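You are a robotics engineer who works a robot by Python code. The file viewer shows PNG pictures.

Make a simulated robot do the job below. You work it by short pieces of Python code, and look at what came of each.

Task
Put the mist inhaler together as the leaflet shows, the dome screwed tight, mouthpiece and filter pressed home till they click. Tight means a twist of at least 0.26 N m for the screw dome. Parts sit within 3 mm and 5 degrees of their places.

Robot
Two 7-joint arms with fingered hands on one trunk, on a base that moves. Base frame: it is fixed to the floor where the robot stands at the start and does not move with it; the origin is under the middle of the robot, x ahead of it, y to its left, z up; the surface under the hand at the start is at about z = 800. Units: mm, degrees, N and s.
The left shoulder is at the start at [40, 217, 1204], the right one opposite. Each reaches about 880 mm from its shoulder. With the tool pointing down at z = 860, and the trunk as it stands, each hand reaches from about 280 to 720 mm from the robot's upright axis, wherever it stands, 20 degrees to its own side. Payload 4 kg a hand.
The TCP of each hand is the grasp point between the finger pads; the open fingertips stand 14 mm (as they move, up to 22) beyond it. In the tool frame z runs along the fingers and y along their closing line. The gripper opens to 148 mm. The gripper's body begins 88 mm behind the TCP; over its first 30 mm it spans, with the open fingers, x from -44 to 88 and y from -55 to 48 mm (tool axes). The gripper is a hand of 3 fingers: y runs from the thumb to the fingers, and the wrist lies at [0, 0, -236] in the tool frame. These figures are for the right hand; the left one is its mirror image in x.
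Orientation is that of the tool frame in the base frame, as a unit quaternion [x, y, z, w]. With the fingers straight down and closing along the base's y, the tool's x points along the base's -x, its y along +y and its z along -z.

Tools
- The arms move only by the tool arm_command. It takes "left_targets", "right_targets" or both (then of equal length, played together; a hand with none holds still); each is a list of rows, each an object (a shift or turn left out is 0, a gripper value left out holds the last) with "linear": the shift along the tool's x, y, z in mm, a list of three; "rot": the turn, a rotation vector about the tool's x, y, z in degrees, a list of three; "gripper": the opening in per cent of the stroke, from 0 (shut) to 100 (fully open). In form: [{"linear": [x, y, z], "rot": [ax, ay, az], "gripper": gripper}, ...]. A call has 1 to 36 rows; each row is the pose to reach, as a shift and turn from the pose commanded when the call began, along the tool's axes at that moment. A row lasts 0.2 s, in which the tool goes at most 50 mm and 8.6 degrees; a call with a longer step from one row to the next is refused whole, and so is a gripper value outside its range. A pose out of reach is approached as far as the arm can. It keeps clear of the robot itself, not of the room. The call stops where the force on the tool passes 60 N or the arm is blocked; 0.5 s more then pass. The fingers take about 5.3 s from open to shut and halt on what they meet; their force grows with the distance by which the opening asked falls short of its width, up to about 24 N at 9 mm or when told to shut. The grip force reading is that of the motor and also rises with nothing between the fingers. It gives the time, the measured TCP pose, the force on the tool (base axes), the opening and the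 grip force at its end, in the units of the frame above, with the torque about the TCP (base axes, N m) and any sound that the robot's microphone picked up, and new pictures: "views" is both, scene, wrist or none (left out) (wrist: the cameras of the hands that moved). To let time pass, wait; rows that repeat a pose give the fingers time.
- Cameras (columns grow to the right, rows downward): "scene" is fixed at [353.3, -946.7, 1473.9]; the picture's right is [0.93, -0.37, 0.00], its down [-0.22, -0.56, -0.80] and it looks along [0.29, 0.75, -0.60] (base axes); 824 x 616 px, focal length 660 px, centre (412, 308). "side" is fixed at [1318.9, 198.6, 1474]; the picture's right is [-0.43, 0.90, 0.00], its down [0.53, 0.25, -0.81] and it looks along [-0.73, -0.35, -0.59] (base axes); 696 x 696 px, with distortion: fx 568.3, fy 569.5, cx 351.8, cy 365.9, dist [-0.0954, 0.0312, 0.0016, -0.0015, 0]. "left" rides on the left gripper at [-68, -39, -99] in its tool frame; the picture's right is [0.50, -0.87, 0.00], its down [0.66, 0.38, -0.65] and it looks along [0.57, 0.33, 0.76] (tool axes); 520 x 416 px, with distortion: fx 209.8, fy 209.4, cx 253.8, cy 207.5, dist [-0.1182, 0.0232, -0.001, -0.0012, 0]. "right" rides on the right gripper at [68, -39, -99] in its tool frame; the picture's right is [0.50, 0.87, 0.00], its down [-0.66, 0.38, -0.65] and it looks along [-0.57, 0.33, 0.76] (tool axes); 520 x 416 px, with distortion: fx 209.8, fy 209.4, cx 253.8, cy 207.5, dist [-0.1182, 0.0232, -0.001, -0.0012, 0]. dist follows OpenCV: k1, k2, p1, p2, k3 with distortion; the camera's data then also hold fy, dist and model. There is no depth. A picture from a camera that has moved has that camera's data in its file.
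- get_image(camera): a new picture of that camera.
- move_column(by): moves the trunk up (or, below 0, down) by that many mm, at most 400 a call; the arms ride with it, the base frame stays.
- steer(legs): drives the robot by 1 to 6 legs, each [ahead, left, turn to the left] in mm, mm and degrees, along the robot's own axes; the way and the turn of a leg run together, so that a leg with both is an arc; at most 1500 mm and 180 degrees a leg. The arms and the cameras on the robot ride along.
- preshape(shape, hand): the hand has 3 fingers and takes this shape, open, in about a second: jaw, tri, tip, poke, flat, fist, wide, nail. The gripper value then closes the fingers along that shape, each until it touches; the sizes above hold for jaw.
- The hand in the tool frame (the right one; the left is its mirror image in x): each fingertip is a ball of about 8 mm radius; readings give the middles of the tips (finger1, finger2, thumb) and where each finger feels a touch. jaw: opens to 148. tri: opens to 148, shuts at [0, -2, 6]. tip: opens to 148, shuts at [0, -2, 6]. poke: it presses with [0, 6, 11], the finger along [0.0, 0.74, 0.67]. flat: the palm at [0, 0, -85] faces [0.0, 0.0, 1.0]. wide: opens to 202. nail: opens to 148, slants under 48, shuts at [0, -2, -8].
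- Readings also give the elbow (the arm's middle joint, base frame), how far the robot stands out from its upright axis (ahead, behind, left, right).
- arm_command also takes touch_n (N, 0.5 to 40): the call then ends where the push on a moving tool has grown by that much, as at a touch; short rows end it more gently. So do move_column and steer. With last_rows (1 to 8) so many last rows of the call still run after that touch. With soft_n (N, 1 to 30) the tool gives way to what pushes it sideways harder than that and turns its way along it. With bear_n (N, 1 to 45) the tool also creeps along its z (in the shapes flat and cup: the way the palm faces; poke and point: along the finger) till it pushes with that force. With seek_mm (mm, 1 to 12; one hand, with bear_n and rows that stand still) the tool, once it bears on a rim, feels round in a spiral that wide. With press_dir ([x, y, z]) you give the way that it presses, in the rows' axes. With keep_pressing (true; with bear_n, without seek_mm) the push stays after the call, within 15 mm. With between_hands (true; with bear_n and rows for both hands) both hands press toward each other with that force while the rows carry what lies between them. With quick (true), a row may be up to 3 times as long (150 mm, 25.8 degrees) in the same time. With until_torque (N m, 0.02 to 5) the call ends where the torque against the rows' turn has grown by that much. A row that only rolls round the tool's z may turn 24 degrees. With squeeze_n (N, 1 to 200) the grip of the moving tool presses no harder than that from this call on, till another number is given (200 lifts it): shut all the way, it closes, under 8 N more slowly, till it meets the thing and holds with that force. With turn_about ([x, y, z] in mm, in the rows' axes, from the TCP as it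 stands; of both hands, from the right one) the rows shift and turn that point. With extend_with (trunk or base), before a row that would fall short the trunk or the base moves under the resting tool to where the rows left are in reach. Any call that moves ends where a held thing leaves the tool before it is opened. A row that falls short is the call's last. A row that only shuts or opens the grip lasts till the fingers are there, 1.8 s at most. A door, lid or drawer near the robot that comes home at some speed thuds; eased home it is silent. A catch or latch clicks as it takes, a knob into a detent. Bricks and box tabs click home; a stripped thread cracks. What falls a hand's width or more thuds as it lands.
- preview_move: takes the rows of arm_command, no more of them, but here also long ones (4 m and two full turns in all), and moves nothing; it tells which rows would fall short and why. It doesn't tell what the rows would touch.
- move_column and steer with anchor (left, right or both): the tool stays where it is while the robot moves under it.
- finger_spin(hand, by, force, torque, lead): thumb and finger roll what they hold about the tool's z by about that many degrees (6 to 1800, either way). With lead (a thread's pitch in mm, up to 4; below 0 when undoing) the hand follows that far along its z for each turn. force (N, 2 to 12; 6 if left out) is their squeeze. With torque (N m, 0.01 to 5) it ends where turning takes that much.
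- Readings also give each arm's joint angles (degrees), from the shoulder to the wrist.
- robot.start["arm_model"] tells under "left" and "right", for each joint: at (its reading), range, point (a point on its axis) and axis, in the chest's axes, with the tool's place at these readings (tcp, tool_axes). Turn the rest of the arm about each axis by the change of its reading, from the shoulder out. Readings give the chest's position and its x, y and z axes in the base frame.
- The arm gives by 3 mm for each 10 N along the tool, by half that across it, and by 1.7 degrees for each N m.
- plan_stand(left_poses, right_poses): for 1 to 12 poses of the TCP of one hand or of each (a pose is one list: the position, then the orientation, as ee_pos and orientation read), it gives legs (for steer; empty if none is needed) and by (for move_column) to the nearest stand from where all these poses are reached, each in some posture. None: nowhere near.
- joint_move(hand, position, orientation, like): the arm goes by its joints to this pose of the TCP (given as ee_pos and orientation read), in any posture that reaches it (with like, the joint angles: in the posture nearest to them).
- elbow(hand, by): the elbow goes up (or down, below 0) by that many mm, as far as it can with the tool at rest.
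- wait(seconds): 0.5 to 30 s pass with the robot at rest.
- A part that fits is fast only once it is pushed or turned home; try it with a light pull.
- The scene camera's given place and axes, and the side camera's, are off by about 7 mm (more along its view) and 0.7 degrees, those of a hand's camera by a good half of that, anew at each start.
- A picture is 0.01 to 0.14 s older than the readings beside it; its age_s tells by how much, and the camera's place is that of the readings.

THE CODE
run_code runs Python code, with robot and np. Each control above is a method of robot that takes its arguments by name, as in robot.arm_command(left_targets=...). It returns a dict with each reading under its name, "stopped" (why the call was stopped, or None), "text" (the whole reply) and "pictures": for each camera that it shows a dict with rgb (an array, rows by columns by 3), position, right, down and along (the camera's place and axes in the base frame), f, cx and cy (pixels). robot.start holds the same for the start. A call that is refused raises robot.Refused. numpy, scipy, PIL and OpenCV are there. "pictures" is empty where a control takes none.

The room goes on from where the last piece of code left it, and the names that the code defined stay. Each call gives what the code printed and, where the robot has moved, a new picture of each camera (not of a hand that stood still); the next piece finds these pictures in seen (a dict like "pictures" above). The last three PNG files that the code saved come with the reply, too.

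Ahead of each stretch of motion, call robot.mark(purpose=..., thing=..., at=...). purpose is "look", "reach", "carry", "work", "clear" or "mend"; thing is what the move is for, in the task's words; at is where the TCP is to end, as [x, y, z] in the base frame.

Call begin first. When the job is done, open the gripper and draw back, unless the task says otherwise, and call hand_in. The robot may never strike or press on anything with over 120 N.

Request:
begin()

```text
The code runs in /workdir/runs/start0.
time: 0.0
left_ee_pos: [507.6, 214.3, 1095.2]
left_orientation: [0.0, 1.0, 0.0, -0.001]
left_wrist_force: [-0.8, 0.8, -0.9]
left_ft_torque: [0.0, -0.02, 0.02]
left_opening: 147.9
left_gripper_force: 0.0
left_shape: jaw
left_fingertips: [[-71.4, 40.8, 7.4], [70.9, 40.2, 5.9], [-0.2, -82.5, 6.3]]
left_joint angles: [103.7, 39.8, -86.8, 95.8, -122.4, 125.4, -76.6]
left_elbow: [330.3, 428.1, 1276.5]
right_ee_pos: [438.1, -110.1, 1084.1]
right_orientation: [0.001, 1.0, 0.002, 0.0]
right_wrist_force: [0.4, 0.0, 0.3]
right_ft_torque: [0.0, -0.02, 0.0]
right_opening: 148.0
right_gripper_force: 0.1
right_shape: jaw
right_fingertips: [[71.0, 41.1, 6.4], [-71.1, 40.8, 6.2], [-0.5, -82.4, 6.1]]
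right_joint angles: [99.5, 30.4, -80.0, 110.1, -121.4, 125.6, 127.6]
right_elbow: [364.1, -374.3, 1265.5]
trunk travel left (down, up): [-375.0, 131.0]
robot x, y, heading: [-1.5, -0.3, 0.2]
stands out: [603.0, 276.0, 496.0, 441.0]
chest position: [5.2, 0.8, 1203.4]
chest axes: [[1.0, 0.0, -0.0048], [0.0, 1.0, -0.0004], [0.0048, 0.0004, 1.0]]
at 0 s; pictures: scene, right, left, side
```

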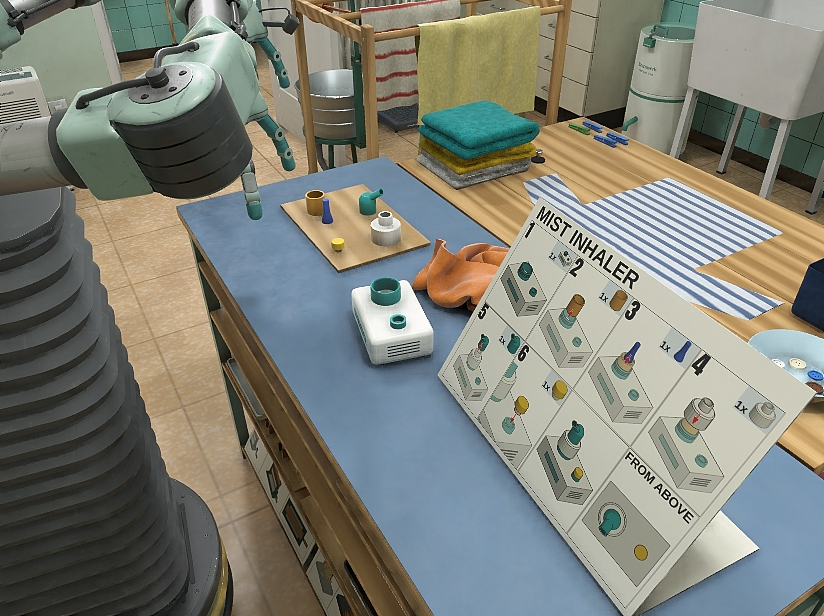

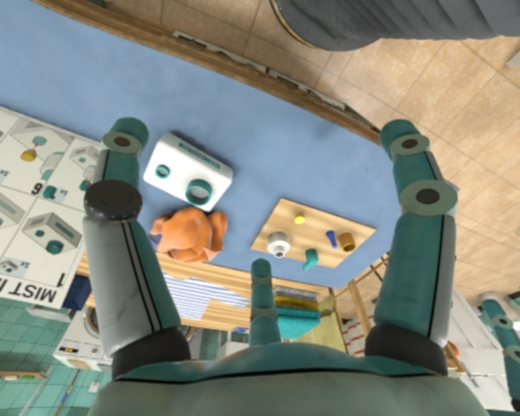

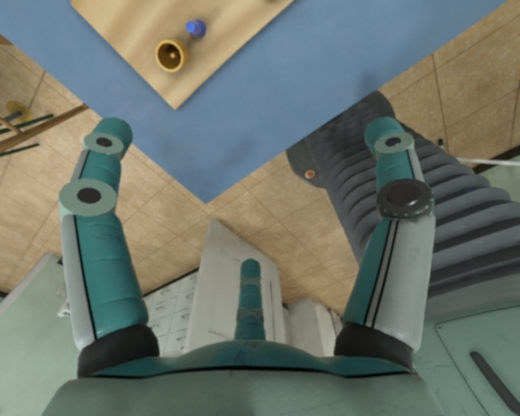

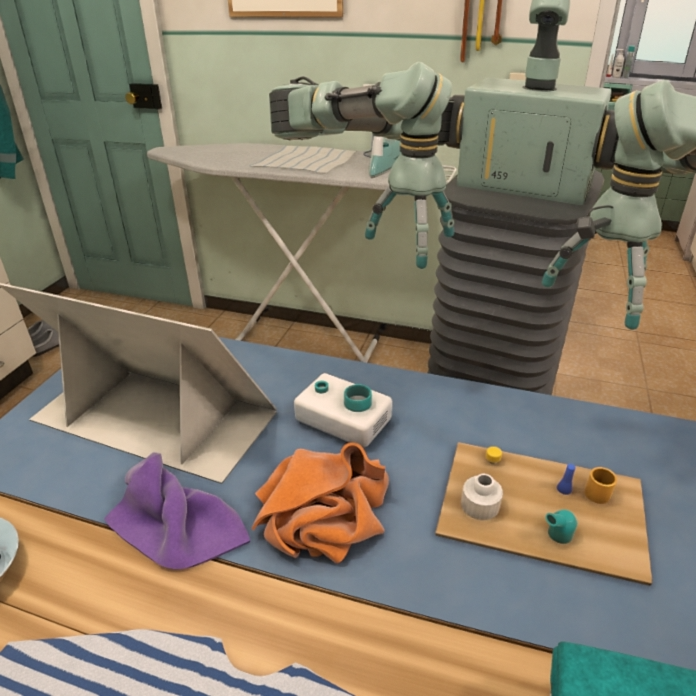

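```python
from PIL import Image
import cv2, json
P=robot.start['pictures']
print(P.keys())
for k,v in P.items():
    print(k,{a:(b if a!='rgb' else b.shape) for a,b in v.items()})
print([k for k in robot.start.keys()])
def crop(img,box,s,name):
    im=Image.fromarray(img).crop(box)
    im=im.resize((int(im.width*s),int(im.height*s)),Image.LANCZOS); im.save(name)
sc=P['scene']['rgb']
crop(sc,(430,190,824,616),3,'a.png')
crop(sc,(270,170,450,380),6,'b.png')
crop(P['side']['rgb'],(280,360,670,600),3.5,'c.png')
print(json.dumps(robot.start['arm_model']))
```

```text
dict_keys(['scene', 'right', 'left', 'side'])
scene {'position': array([ 353.3, -946.7, 1473.9]), 'right': array([ 0.9301, -0.3672,  0.    ]), 'down': array([-0.2193, -0.5554, -0.8022]), 'along': array([ 0.2946,  0.7461, -0.5971]), 'f': 660.3, 'cx': 412.0, 'cy': 308.0, 'age_s': 0.069, 'rgb': (616, 824, 3)}
right {'position': array([ 369.9, -150.4, 1184.8]), 'right': array([-0.4978,  0.8673,  0.001 ]), 'down': array([0.6565, 0.3762, 0.6538]), 'along': array([ 0.5666,  0.3261, -0.7567]), 'f': 209.8, 'cx': 253.8, 'cy': 207.5, 'fy': 209.4, 'dist': array([-0.1182,  0.0232, -0.001 , -0.0012,  0.    ]), 'model': 'radial', 'age_s': 0.048, 'rgb': (416, 520, 3)}
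left {'position': array([ 575.8,  174.4, 1194. ]), 'right': array([-4.991e-01, -8.665e-01,  2.000e-04]), 'down': array([-0.655 ,  0.3774,  0.6547]), 'along': array([-0.5673,  0.3265, -0.756 ]), 'f': 209.8, 'cx': 253.8, 'cy': 207.5, 'fy': 209.4, 'dist': array([-0.1182,  0.0232, -0.001 , -0.0012,  0.    ]), 'model': 'radial', 'age_s': 0.017, 'rgb': (416, 520, 3)}
side {'position': array([1318.9,  198.6, 1474. ]), 'right': array([-0.4289,  0.9033,  0.    ]), 'down': array([ 0.5287,  0.251 , -0.8109]), 'along': array([-0.7325, -0.3478, -0.5852]), 'f': 568.3, 'cx': 351.8, 'cy': 365.9, 'fy': 569.5, 'dist': array([-0.0954,  0.0312,  0.0016, -0.0015,  0.    ]), 'model': 'radial', 'age_s': 0.098, 'rgb': (696, 696, 3)}
['stopped', 'text', 'time', 'left_ee_pos', 'left_orientation', 'left_wrist_force', 'left_ft_torque', 'left_opening', 'left_gripper_force', 'left_shape', 'left_fingertips', 'left_joint angles', 'left_elbow', 'right_ee_pos', 'right_orientation', 'right_wrist_force', 'right_ft_torque', 'right_opening', 'right_gripper_force', 'right_shape', 'right_fingertips', 'right_joint angles', 'right_elbow', 'trunk travel left (down, up)', 'robot x, y, heading', 'stands out', 'chest position', 'chest axes', 'pictures', 'arm_model']
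{"left": {"at": [103.68, 39.76, -86.8, 95.8, -122.43, 125.36, -76.64], "range": [[-66.0, 170.0], [-23.0, 147.0], [-147.0, 147.0], [2.0, 144.0], [-164.0, 164.0], [-164.0, 164.0], [-172.0, 172.0]], "point": [[34.2, 145.9, 1.1], [34.2, 216.1, 1.1], [116.0, 286.2, 21.4], [324.9, 426.6, 75.1], [396.0, 369.7, 98.0], [495.7, 213.3, 133.5], [496.2, 213.3, 78.5]], "axis": [[0.0, -1.0, -0.0004], [-0.2411, -0.0004, 0.9705], [-0.7461, -0.6395, -0.1856], [0.2754, -0.0425, -0.9604], [-0.5278, 0.8283, -0.188], [0.1955, 0.8424, 0.5022], [-0.0087, -0.0004, 1.0]], "slides": [false, false, false, false, false, false, false], "tcp": [497.7, 213.4, -102.2], "tool_axes": [[-1.0, -0.0004, -0.0087], [-0.0004, 1.0, 0.0004], [0.0087, 0.0004, -1.0]]}, "right": {"at": [99.51, 30.37, -80.02, 110.09, -121.38, 125.63, 127.56], "range": [[-66.0, 170.0], [-23.0, 147.0], [-147.0, 147.0], [2.0, 144.0], [-164.0, 164.0], [-164.0, 164.0], [-172.0, 172.0]], "point": [[34.2, -146.9, 0.9], [34.2, -217.0, 0.9], [127.4, -272.4, 16.9], [358.6, -376.2, 62.1], [399.9, -295.3, 85.7], [426.6, -111.8, 121.6], [427.0, -111.7, 66.6]], "axis": [[0.0, -1.0, -0.0004], [0.1699, 0.0004, -0.9855], [0.8502, -0.5057, 0.1464], [-0.2537, -0.1499, 0.9556], [0.1411, 0.9716, 0.1898], [-0.5225, 0.6889, -0.5025], [0.0073, 0.0023, -1.0]], "slides": [false, false, false, false, false, false, false], "tcp": [428.3, -111.3, -114.1], "tool_axes": [[-1.0, 0.0024, -0.0073], [0.0024, 1.0, 0.0023], [0.0073, 0.0023, -1.0]]}}
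at 0 s; pictures: a.png, b.png, c.png
```

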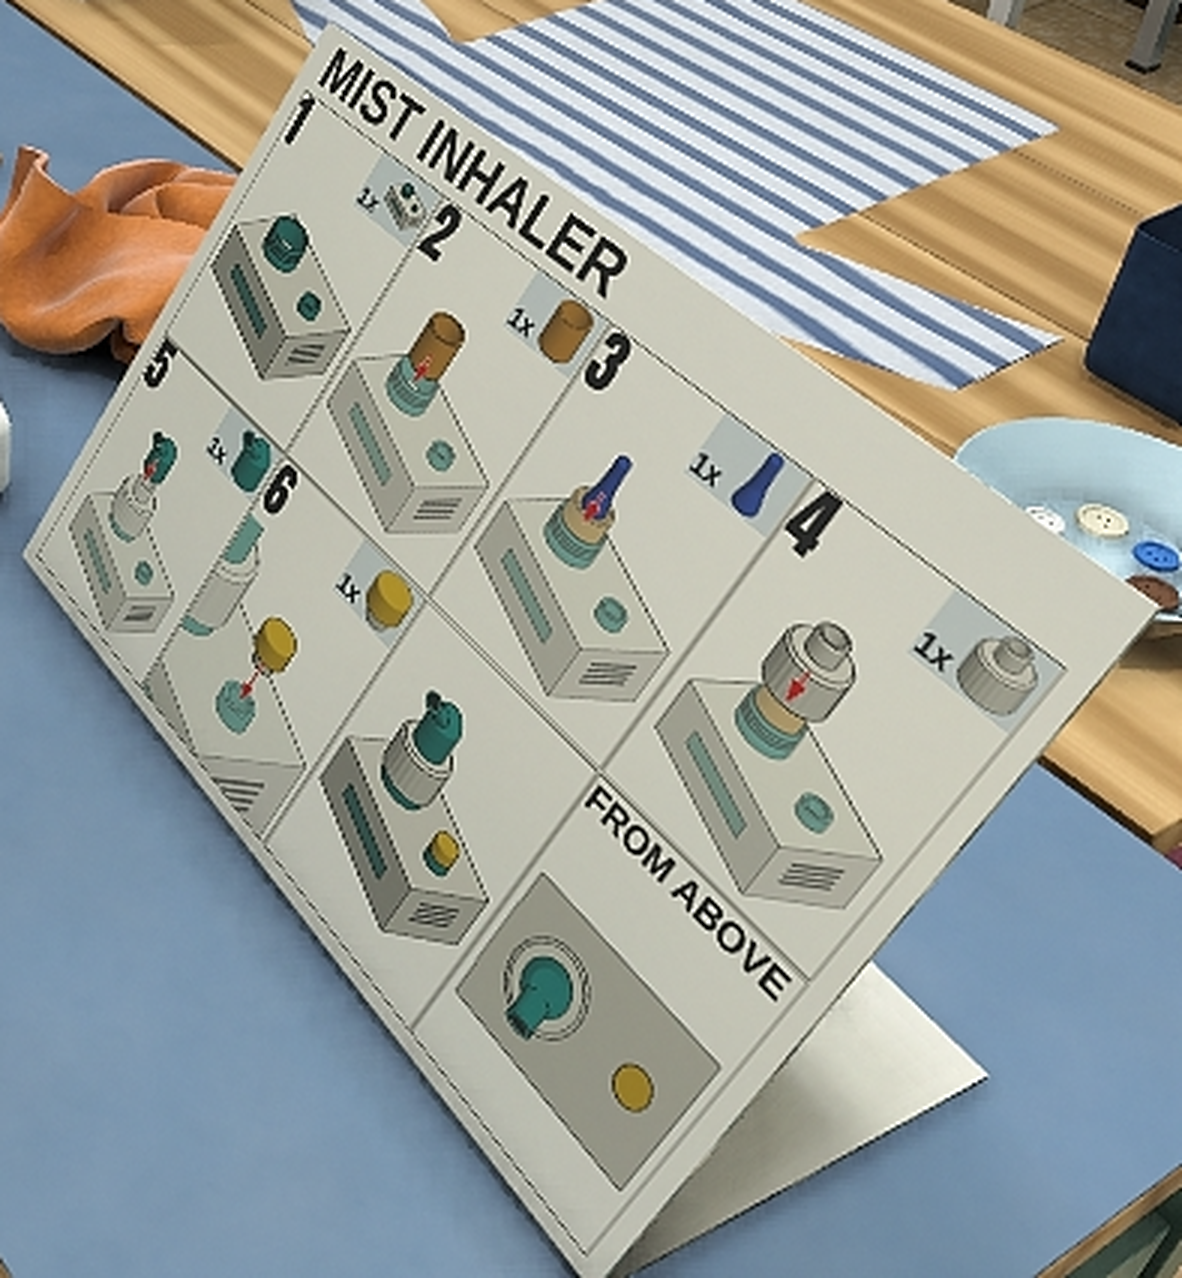

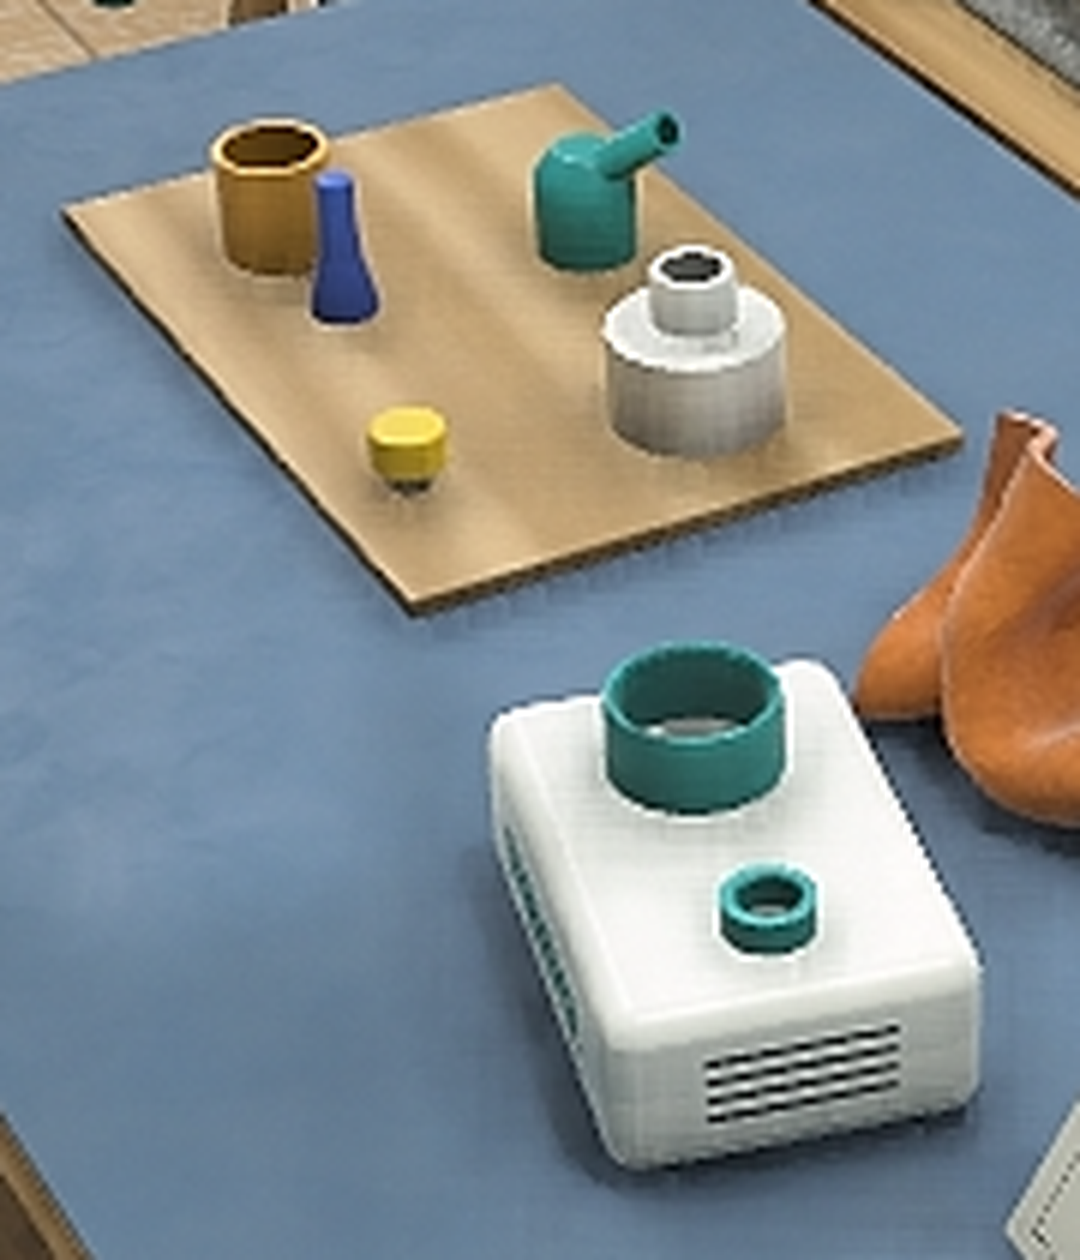

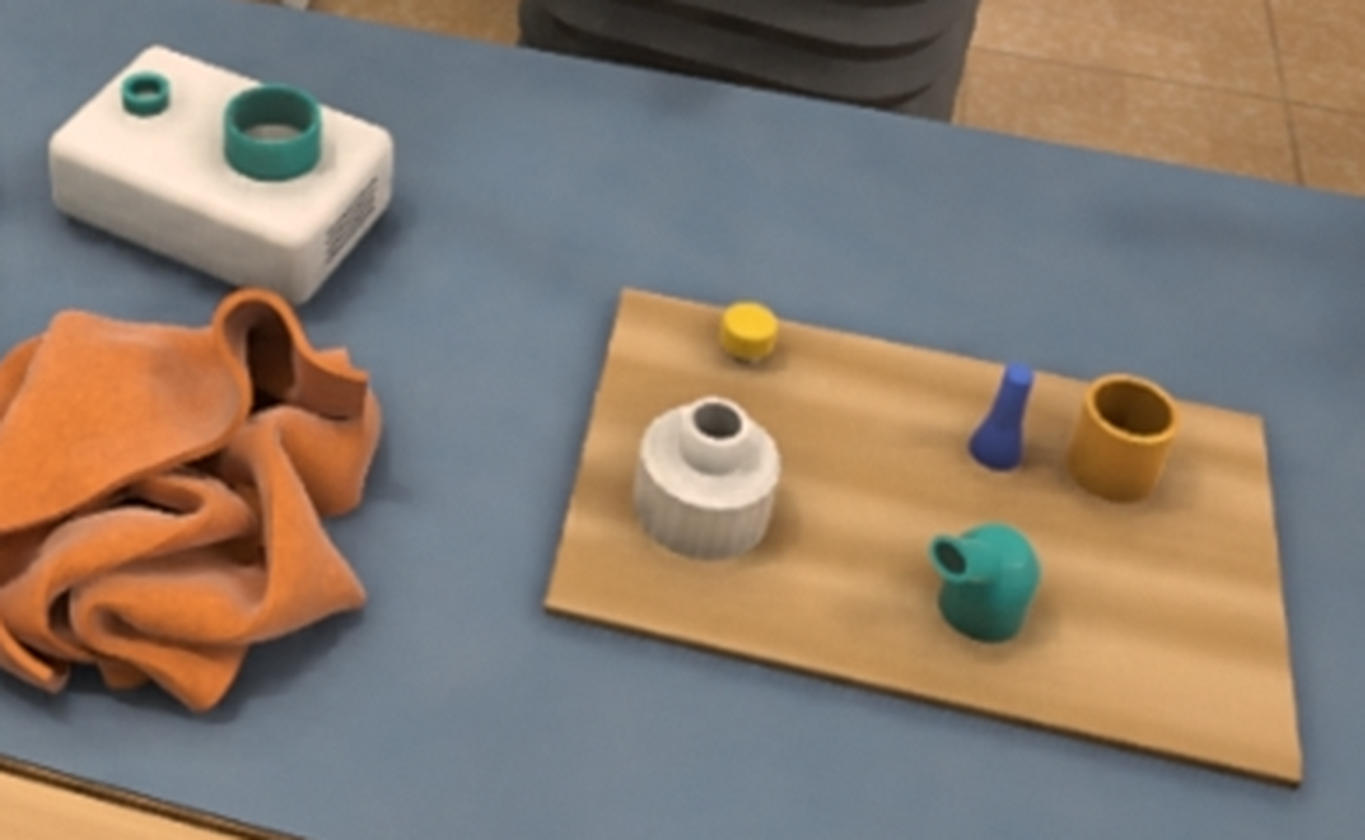

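```python
def avg(cam,n=6):
    ims=[];p=None
    for i in range(n):
        r=robot.get_image(camera=cam); p=r['pictures'][cam]; ims.append(p['rgb'].astype(np.float32))
    p=dict(p); p['rgb']=np.clip(np.mean(ims,0)+.5,0,255).astype(np.uint8); return p
A0={c:avg(c,6) for c in ['scene','side','left','right']}
sc=A0['scene']['rgb']
src=np.float32([[540,198.5],[816.5,391],[626,622],[437.5,375]])
W,H=1700,1150
M=cv2.getPerspectiveTransform(src,np.float32([[0,0],[W,0],[W,H],[0,H]]))
Image.fromarray(cv2.warpPerspective(sc,M,(W,H),flags=cv2.INTER_CUBIC)).save('a.png')
crop(A0['right']['rgb'],(130,110,400,290),5,'b.png')
crop(A0['left']['rgb'],(100,0,300,120),6,'c.png')
r=robot.get_image(camera='side'); print(r['text'])
```

```text
taken
at 0 s; pictures: a.png, b.png, c.png
```

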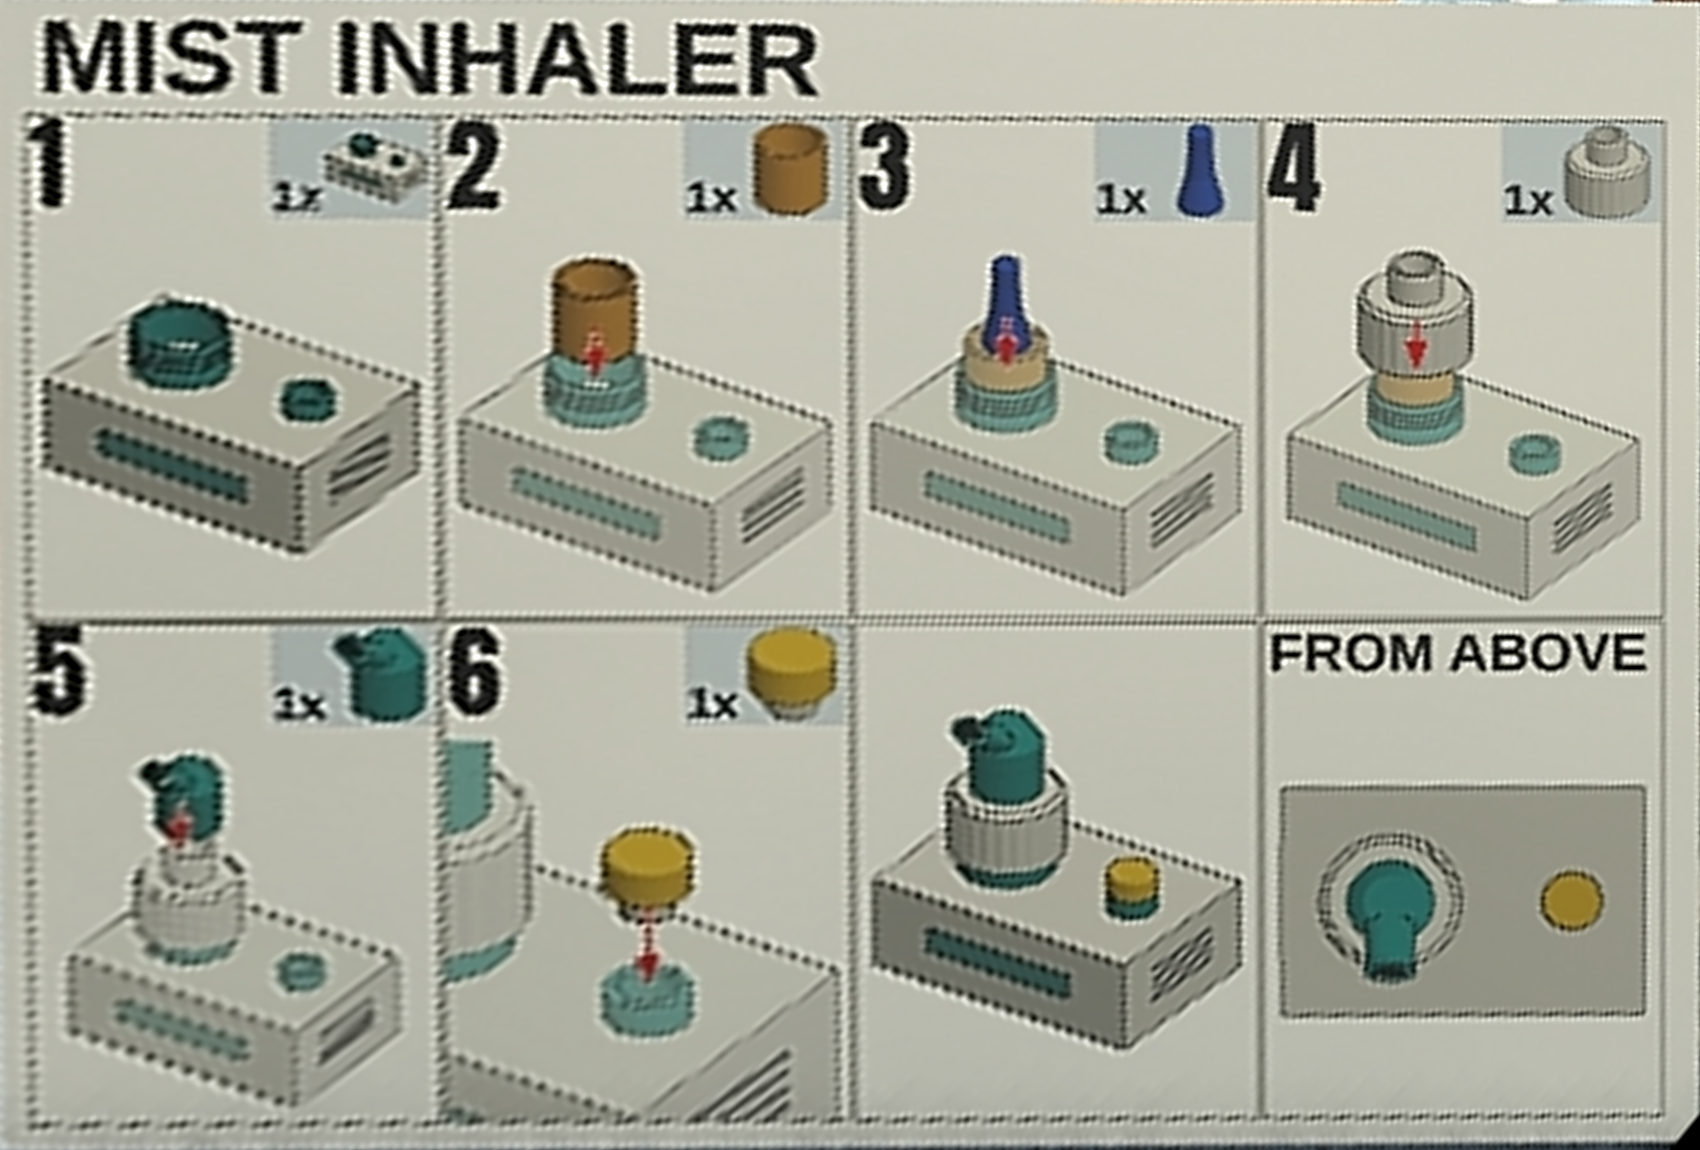

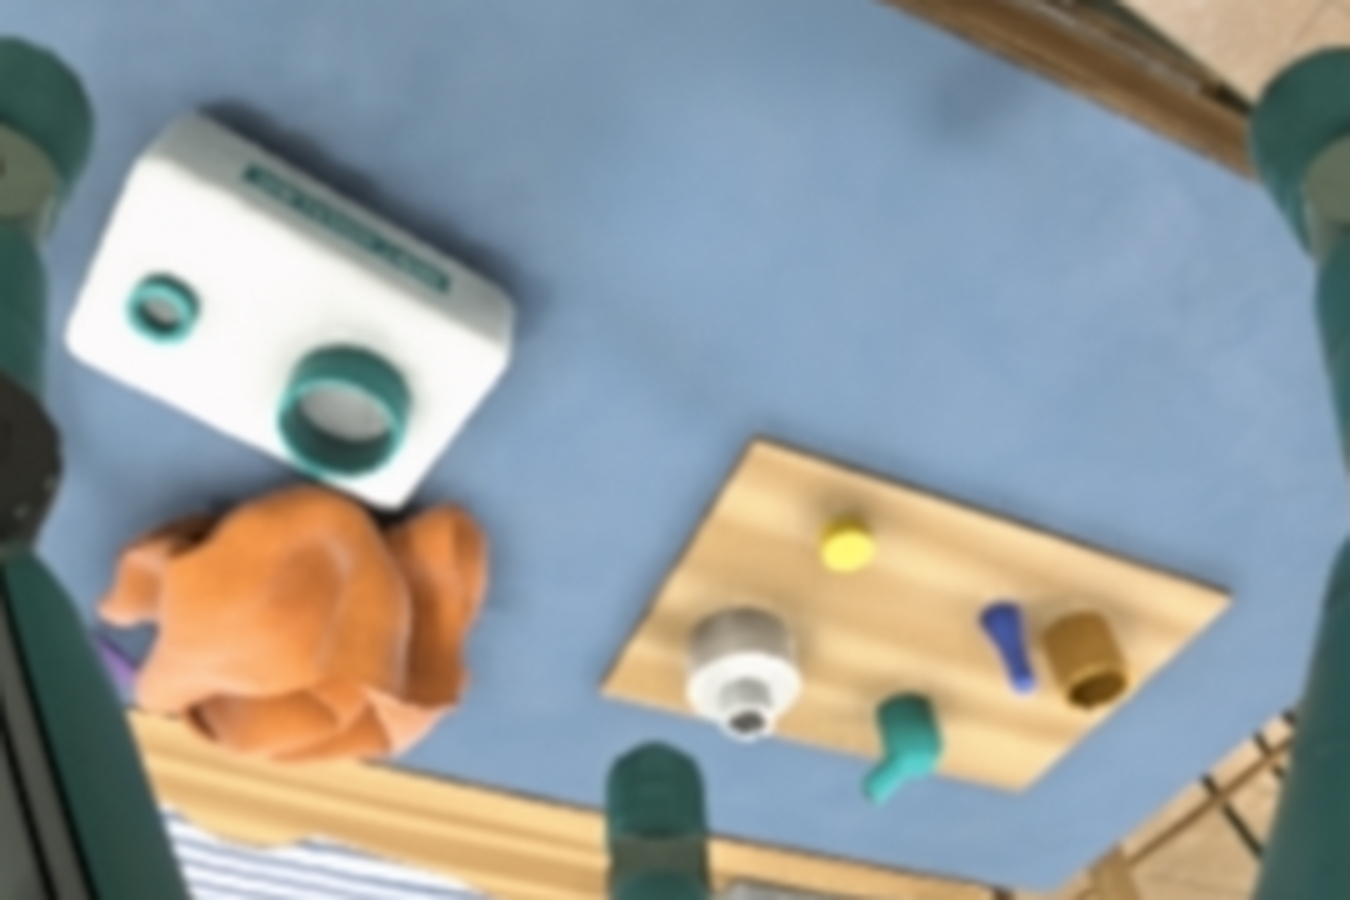

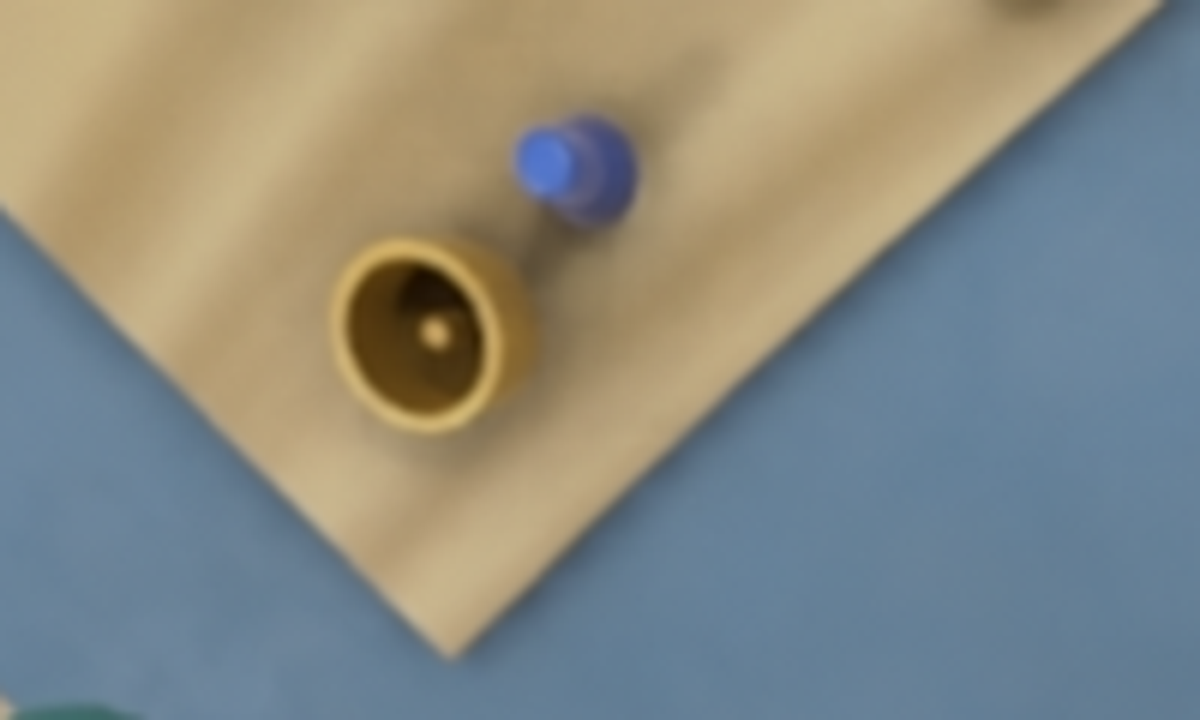

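```python
from scipy.spatial.transform import Rotation as Rot
from scipy.optimize import least_squares
np.set_printoptions(precision=2,suppress=True,linewidth=150)
def camR(p):
    R=np.array([p['right'],p['down'],p['along']],float).T
    U,_,V=np.linalg.svd(R); return U@V
def campose(p,c=None):
    R=camR(p); t=np.array(p['position'],float)
    if c is not None:
        t=t+R@c[:3]; R=R@Rot.from_rotvec(np.radians(c[3:6])).as_matrix()
    return R,t
def proj(p,X,c=None):
    R,t=campose(p,c); X=np.atleast_2d(X); Y=(X-t)@R
    x=Y[:,0]/Y[:,2]; y=Y[:,1]/Y[:,2]
    if 'dist' in p:
        k1,k2,p1,p2,k3=p['dist']; r2=x*x+y*y; f=1+k1*r2+k2*r2**2+k3*r2**3
        x,y=x*f+2*p1*x*y+p2*(r2+2*x*x), y*f+p1*(r2+2*y*y)+2*p2*x*y
    return np.c_[p['f']*x+p['cx'],p.get('fy',p['f'])*y+p['cy']]
def ray(p,uv,c=None):
    R,t=campose(p,c)
    xd=(uv[0]-p['cx'])/p['f']; yd=(uv[1]-p['cy'])/p.get('fy',p['f']); x,y=xd,yd
    if 'dist' in p:
        k1,k2,p1,p2,k3=p['dist']
        for i in range(50):
            r2=x*x+y*y; f=1+k1*r2+k2*r2**2+k3*r2**3
            x,y=(xd-(2*p1*x*y+p2*(r2+2*x*x)))/f,(yd-(p1*(r2+2*y*y)+2*p2*x*y))/f
    d=R@np.array([x,y,1]); return t,d/np.linalg.norm(d)
def onz(p,uv,z,c=None):
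    t,d=ray(p,uv,c); return t+d*(z-t[2])/d[2]
cr={'scene':(270,170,6),'side':(280,360,3.5),'right':(130,110,5),'left':(100,0,6)}
raw={'A':dict(scene=(62,210),side=(1262,416),right=(1232,597),left=(452,660)),
'B':dict(scene=(558,85),side=(1301,779),right=(1020,791)),
'C':dict(scene=(963,435),side=(545,604),right=(603,691)),
'D':dict(scene=(413,603),side=(623,289),right=(757,439)),
'cup':dict(scene=(270,146),side=(1130,408),right=(1097,686),left=(417,335)),
'noz':dict(scene=(335,180),side=(1019,374),right=(1023,684),left=(543,162)),
'dome':dict(scene=(692,266),side=(717,418),right=(747,720)),
'fil':dict(scene=(408,424),side=(749,320),right=(848,550)),
'big':dict(scene=(694,692),side=(273,114),right=(343,425)),
'small':dict(scene=(768,891),side=(145,87),right=(162,313)),
'spout':dict(scene=(667,131),side=(950,557),right=(876,793)),
}
obs=[(n,c,np.array([cr[c][0]+u/cr[c][2],cr[c][1]+v/cr[c][2]])) for n,d in raw.items() for c,(u,v) in d.items()]
names=list(raw); cams=['scene','side','right','left']
sig={'scene':[5,5,8,.45,.45,.45],'side':[5,5,8,.45,.45,.45],'right':[2.5,2.5,4,.25,.25,.25],'left':[2.5,2.5,4,.25,.25,.25]}
def res(x):
    C={c:x[6*i:6*i+6] for i,c in enumerate(cams)}; X={n:x[24+3*i:27+3*i] for i,n in enumerate(names)}
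    r=[(proj(A0[c],X[n],C[c])[0]-uv)/.4 for n,c,uv in obs]
    r+=[C[c]/np.array(sig[c]) for c in cams]
    r+=[np.array([X[k][2]-X['A'][2] for k in 'BCD'])/.2]
    return np.concatenate(r)
s=least_squares(res,np.r_[np.zeros(24),np.tile([550,100,820],len(names))])
CC={c:s.x[6*i:6*i+6] for i,c in enumerate(cams)}; X0={n:s.x[24+3*i:27+3*i] for i,n in enumerate(names)}
cov=np.linalg.inv(s.jac.T@s.jac); sd=np.sqrt(np.diag(cov))
print(s.cost,CC)
for i,n in enumerate(names): print(n,X0[n],sd[24+3*i:27+3*i])
for n,c,uv in obs: print(n,c,proj(A0[c],X0[n],CC[c])[0]-uv)
```

```text
13.791946922193892 {'scene': array([-4.16,  3.48,  0.29,  0.17, -0.01,  0.39]), 'side': array([ 3.46, -0.6 , -1.63,  0.24, -0.49,  0.1 ]), 'right': array([-1.45,  1.  , -0.15,  0.23,  0.01,  0.05]), 'left': array([-0.23, -0.15,  0.32,  0.01, -0.  , -0.01])}
A [555.82 349.82 802.63] [2.42 3.15 3.43]
B [753.   377.07 802.66] [2.69 3.2  3.44]
C [794.51  80.65 802.64] [2.55 2.24 3.42]
D [598.35  52.91 802.62] [2.24 2.21 3.42]
cup [620.76 286.92 843.52] [2.36 2.78 3.29]
noz [630.47 237.93 852.52] [2.34 2.55 3.22]
dome [717.47 124.46 858.82] [2.39 2.26 3.18]
fil [618.25 117.87 825.76] [2.27 2.31 3.31]
big [ 628.25 -123.22  873.47] [2.22 2.14 3.1 ]
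small [ 621.46 -198.06  861.67] [2.25 2.28 3.16]
spout [745.34 228.8  853.33] [2.52 2.55 3.26]
A scene [-0.02 -0.27]
A side [-0.26  0.1 ]
A right [0.4  0.04]
A left [-0.04 -0.06]
B scene [-0.01 -0.06]
B side [-0.11  0.15]
B right [ 0.26 -0.26]
C scene [ 0.14 -0.05]
C side [ 0.19 -0.03]
C right [-0.24 -0.29]
D scene [-0.11 -0.11]
D side [0.03 0.  ]
D right [-0.19  0.02]
cup scene [0.34 0.32]
cup side [ 0.13 -0.12]
cup right [0.06 0.28]
cup left [0.09 0.1 ]
noz scene [0.08 0.02]
noz side [-0.11 -0.01]
noz right [ 0.32 -0.09]
noz left [-0.06 -0.05]
dome scene [-0.01 -0.02]
dome side [-0.21  0.06]
dome right [0.34 0.07]
fil scene [0.08 0.09]
fil side [ 0.03 -0.05]
fil right [0.06 0.04]
big scene [-0.34  0.05]
big side [-0.1   0.18]
big right [-0.17  0.25]
small scene [0.14 0.12]
small side [-0.03 -0.2 ]
small right [0.21 0.04]
spout scene [-0.28 -0.09]
spout side [ 0.41 -0.08]
spout right [-1.18 -0.26]
at 0 s; pictures: none, as the robot has not moved
```

```python
def circ(c,r,z=None,n=72):
    a=np.linspace(0,2*np.pi,n); z=c[2] if z is None else z
    return np.c_[c[0]+r*np.cos(a),c[1]+r*np.sin(a),np.full(n,z)]
def view(p,X,half,curves=(),c=None,size=480,col=(255,0,0),gamma=1.0):
    uv=proj(p,X,c)[0]; x0,y0=uv[0]-half,uv[1]-half; s=size/(2*half)
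    M=np.array([[1/s,0,x0-.5+.5/s],[0,1/s,y0-.5+.5/s]])
    im=cv2.warpAffine(p['rgb'],M,(size,size),flags=cv2.INTER_CUBIC|cv2.WARP_INVERSE_MAP)
    if gamma!=1: im=(255*(im/255.)**gamma).astype(np.uint8)
    im=np.ascontiguousarray(im)
    for cv in curves:
        q=(proj(p,cv,c)-[x0,y0])*s-.5
        for k in q: cv2.circle(im,(int(round(k[0]*16)),int(round(k[1]*16))),12,col,-1,cv2.LINE_AA,4)
    return im
def grid(rows,name): Image.fromarray(np.vstack([np.hstack(r) for r in rows])).save(name)
zb=802.6
mp=onz(A0['scene'],(270+586/6,170+245/6),zb,CC['scene']); print(mp, onz(A0['side'],(280+982/3.5,360+603/3.5),zb,CC['side']))
X0['mp']=np.array([716,244,850.])
mod={'cup':[(19,843.5),(15.5,843.5),(19,zb)],'noz':[(6,852.5),(11.5,zb)],'dome':[(13,858.8),(9,858.8),(27,841),(27,zb)],
'fil':[(12,825.8),(12,813),(7,zb)],'big':[(22.5,873.5),(19.7,873.5),(22.5,851)],'small':[(11.5,861.7),(7.5,861.7),(11.5,851)],'mp':[(17,zb),(17,835)]}
def show(n,half=24,size=480,cs=('scene','side','right')):
    cen=X0[n].copy(); cen[2]=np.mean([z for r,z in mod[n]])
    return [view(A0[c],cen,half,[circ(X0[n],r,z,40) for r,z in mod[n]],CC[c],size) for c in cs]
grid([show('cup',cs=('scene','side','left')),show('noz',cs=('scene','side','left'))],'a.png')
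grid([show('dome',28),show('fil',16),show('mp')],'b.png')
grid([show('big'),show('small',14)],'c.png')
```

```text
[721.84 251.61 802.6 ] [718.05 247.27 802.6 ]
at 0 s; pictures: a.png, b.png, c.png
```

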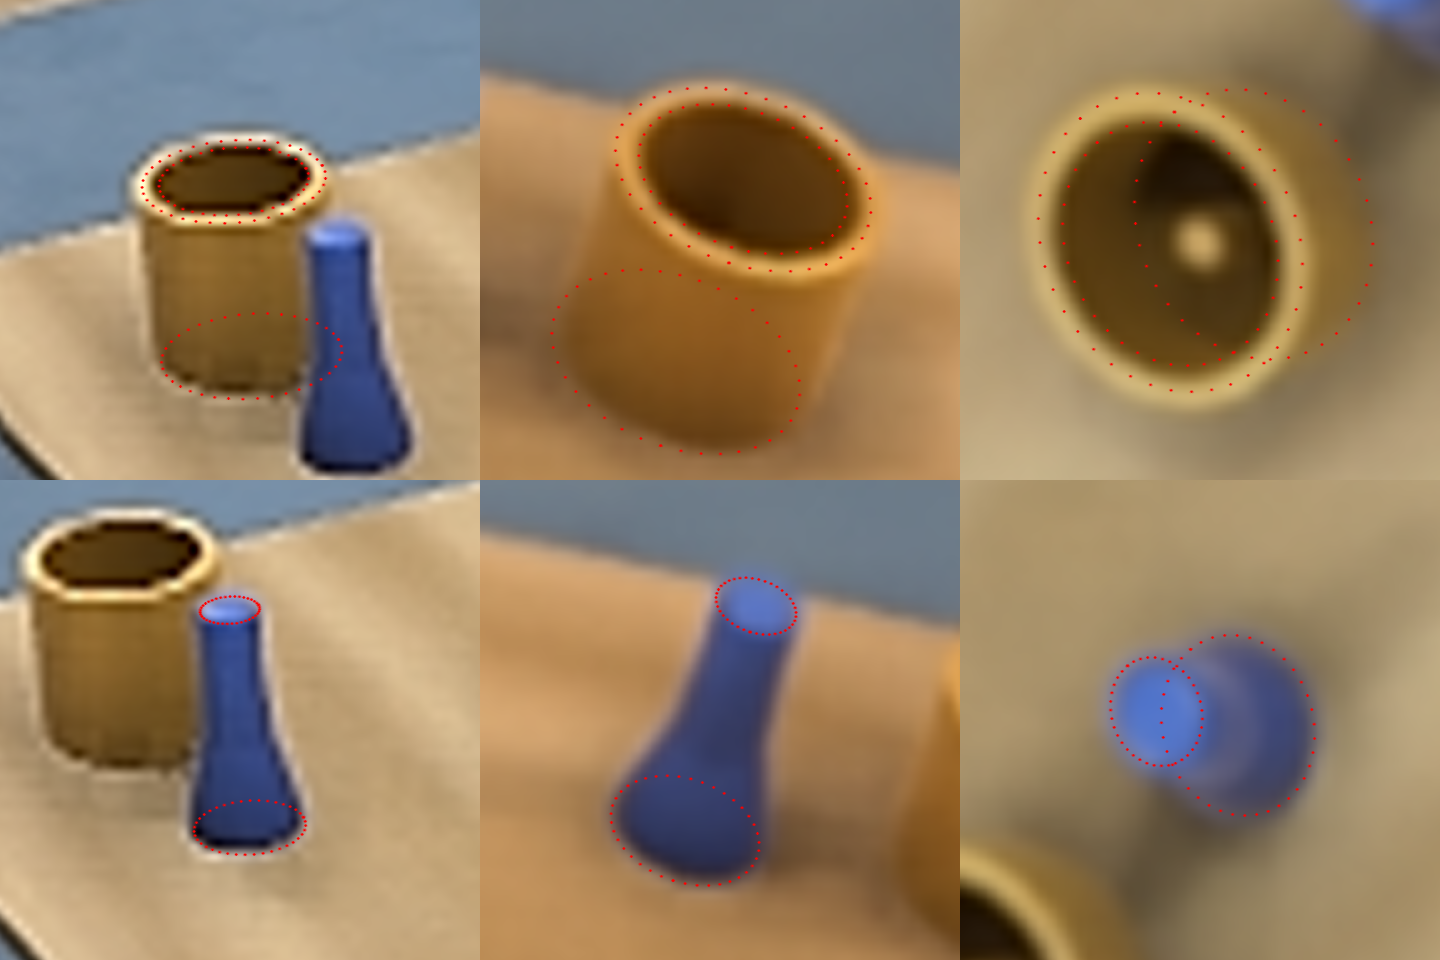

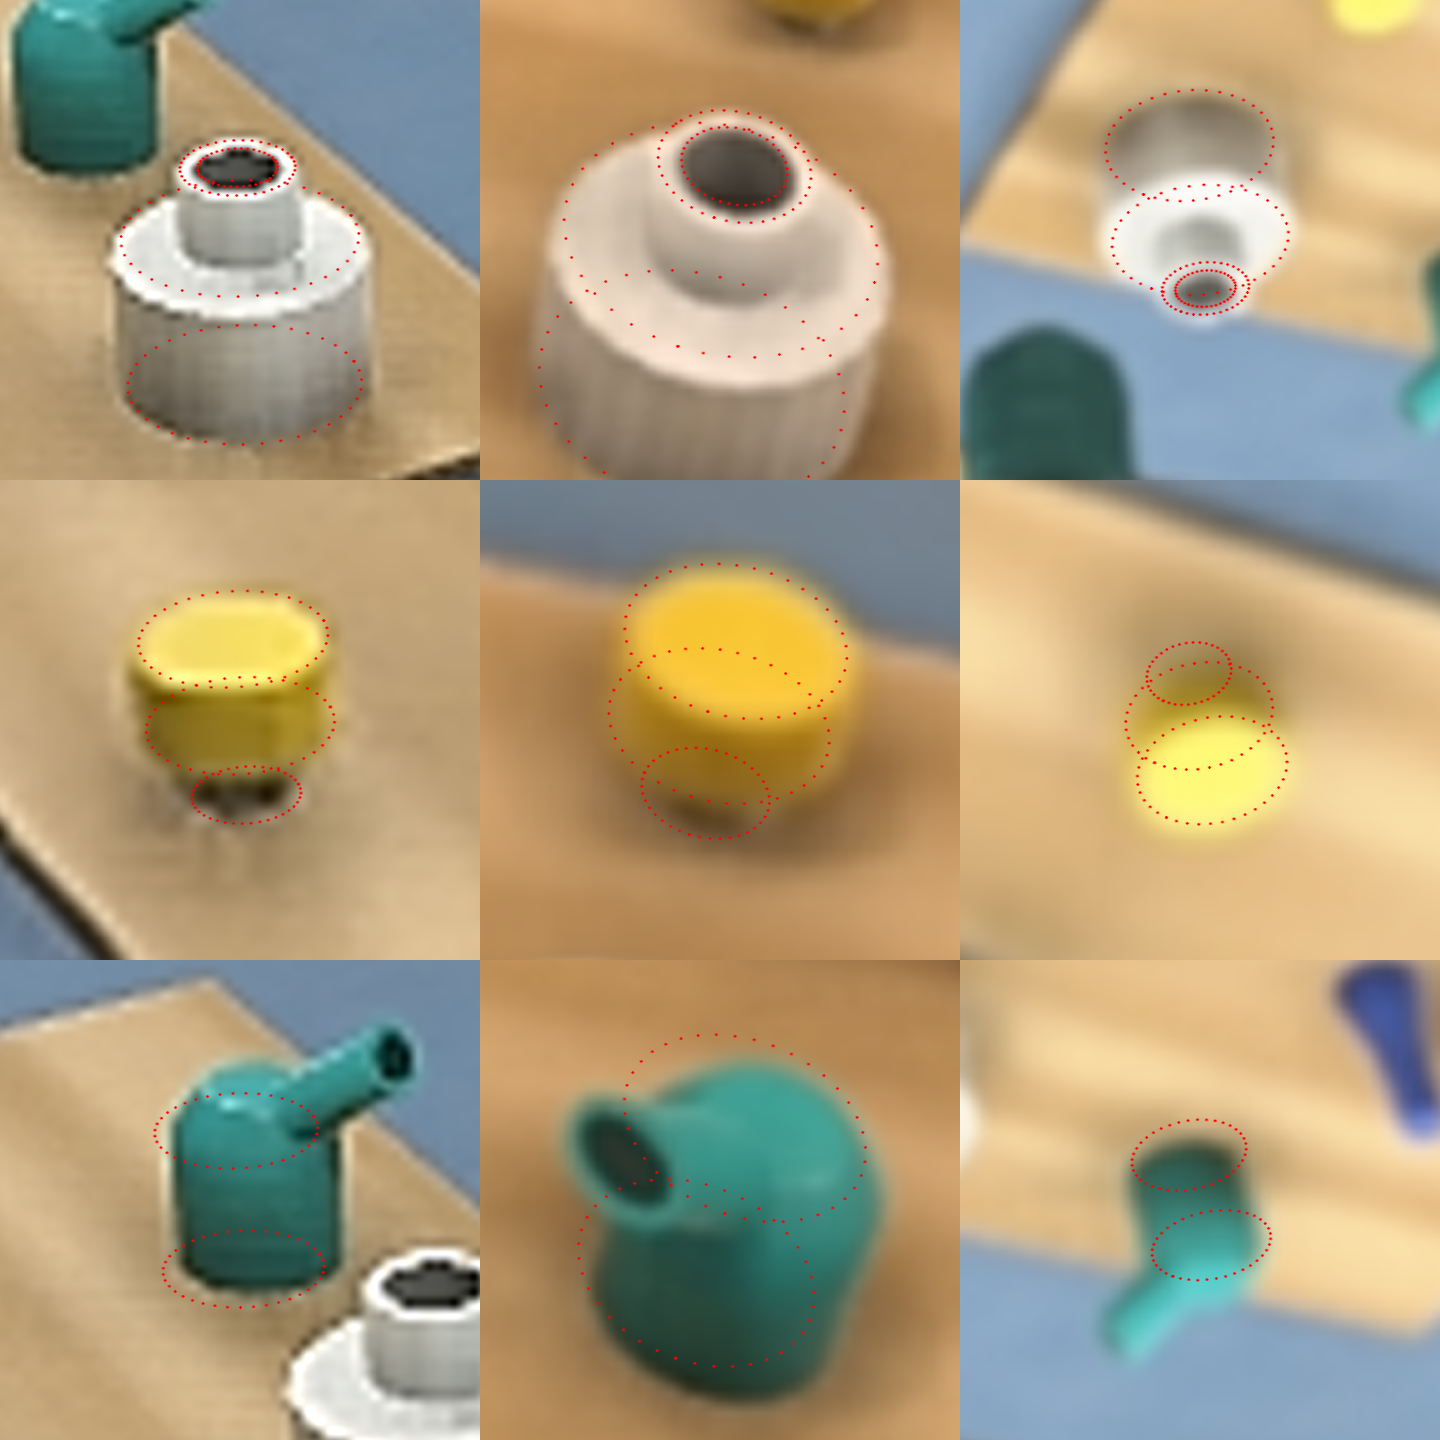

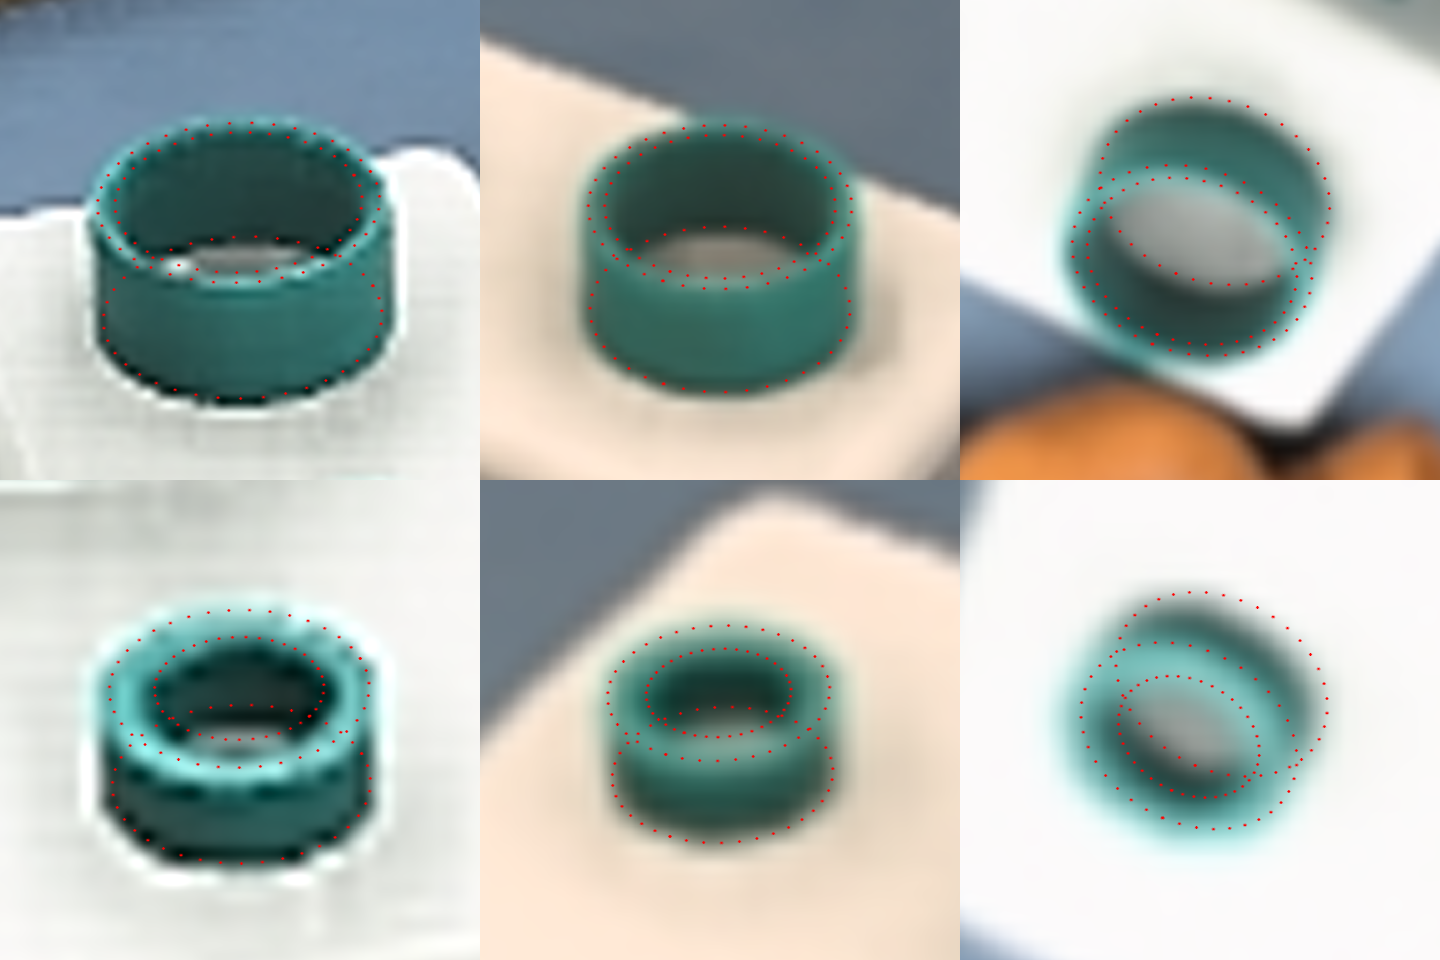

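```python
S=A0['scene'];D=A0['side']
for uv in [(178,208),(300,395),(425,605),(386,158)]: print('edge',onz(S,uv,799,CC['scene']))
for uv in [(240,341),(430,373),(555,394),(690,419)]: print('edge',onz(D,uv,799,CC['side']))
print('corner',onz(A0['left'],(206,204),799,CC['left']))
def tri(lst):
    A=np.zeros((3,3));b=np.zeros(3)
    for p,uv,c in lst:
        t,d=ray(p,uv,c); Q=np.eye(3)-np.outer(d,d); A+=Q;b+=Q@t
    return np.linalg.solve(A,b)
print('leaflet bottom',tri([(S,(437.5,375),CC['scene']),(D,(275,410),CC['side'])]),'top',tri([(S,(540,198.5),CC['scene']),(D,(210,329),CC['side'])]), onz(S,(626,622),800,CC['scene']))
print('robot base',[onz(S,uv,z,CC['scene']) for uv,z in [((232,590),100),((222,560),200),((222,560),300)]])
def Rz(yaw): return Rot.from_euler('z',yaw,degrees=True)*Rot.from_quat([0,1,0,0])
def pose(p,yaw): return list(map(float,p))+list(map(float,Rz(yaw).as_quat()))
L=[pose((621,287,835),60),pose((630,238,845),60),pose((717,124,825),200),pose((720,247,830),0),pose((628,-123,880),0),pose((628,-123,990),0),pose((618,118,825),0)]
print(robot.plan_stand(left_poses=L)['text'])
print(robot.plan_stand(left_poses=L+[pose((621,-198,870),0)])['text'])
crop(S['rgb'],(100,180,460,616),3,'a.png')
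crop(D['rgb'],(330,60,696,340),4,'b.png')
crop(A0['right']['rgb'],(0,0,520,416),2.5,'c.png')
```

```text
edge [348.72 426.28 799.  ]
edge [ 452.39 -238.06  799.  ]
edge [ 497.88 -600.68  799.  ]
edge [853.68 500.86 799.  ]
edge [ 488.2  -474.86  799.  ]
edge [423.19 -59.42 799.  ]
edge [384.41 183.02 799.  ]
edge [351.72 429.09 799.  ]
corner [348.51 441.5  799.  ]
leaflet bottom [ 655.02 -277.88  801.17] top [ 802.43 -267.96 1061.5 ] [ 684.06 -696.19  800.  ]
robot base [array([269.6 , -48.56, 100.  ]), array([266.95, -36.94, 200.  ]), array([ 273.38, -108.54,  300.  ])]
legs: [[75.0, 0.0, 0.0], [0.0, 0.0, -30.0]]
by: -100.0
legs: [[75.0, -75.0, 0.0], [0.0, 0.0, -30.0]]
by: -100.0
at 0 s; pictures: scene, side, a.png, b.png, c.png
```

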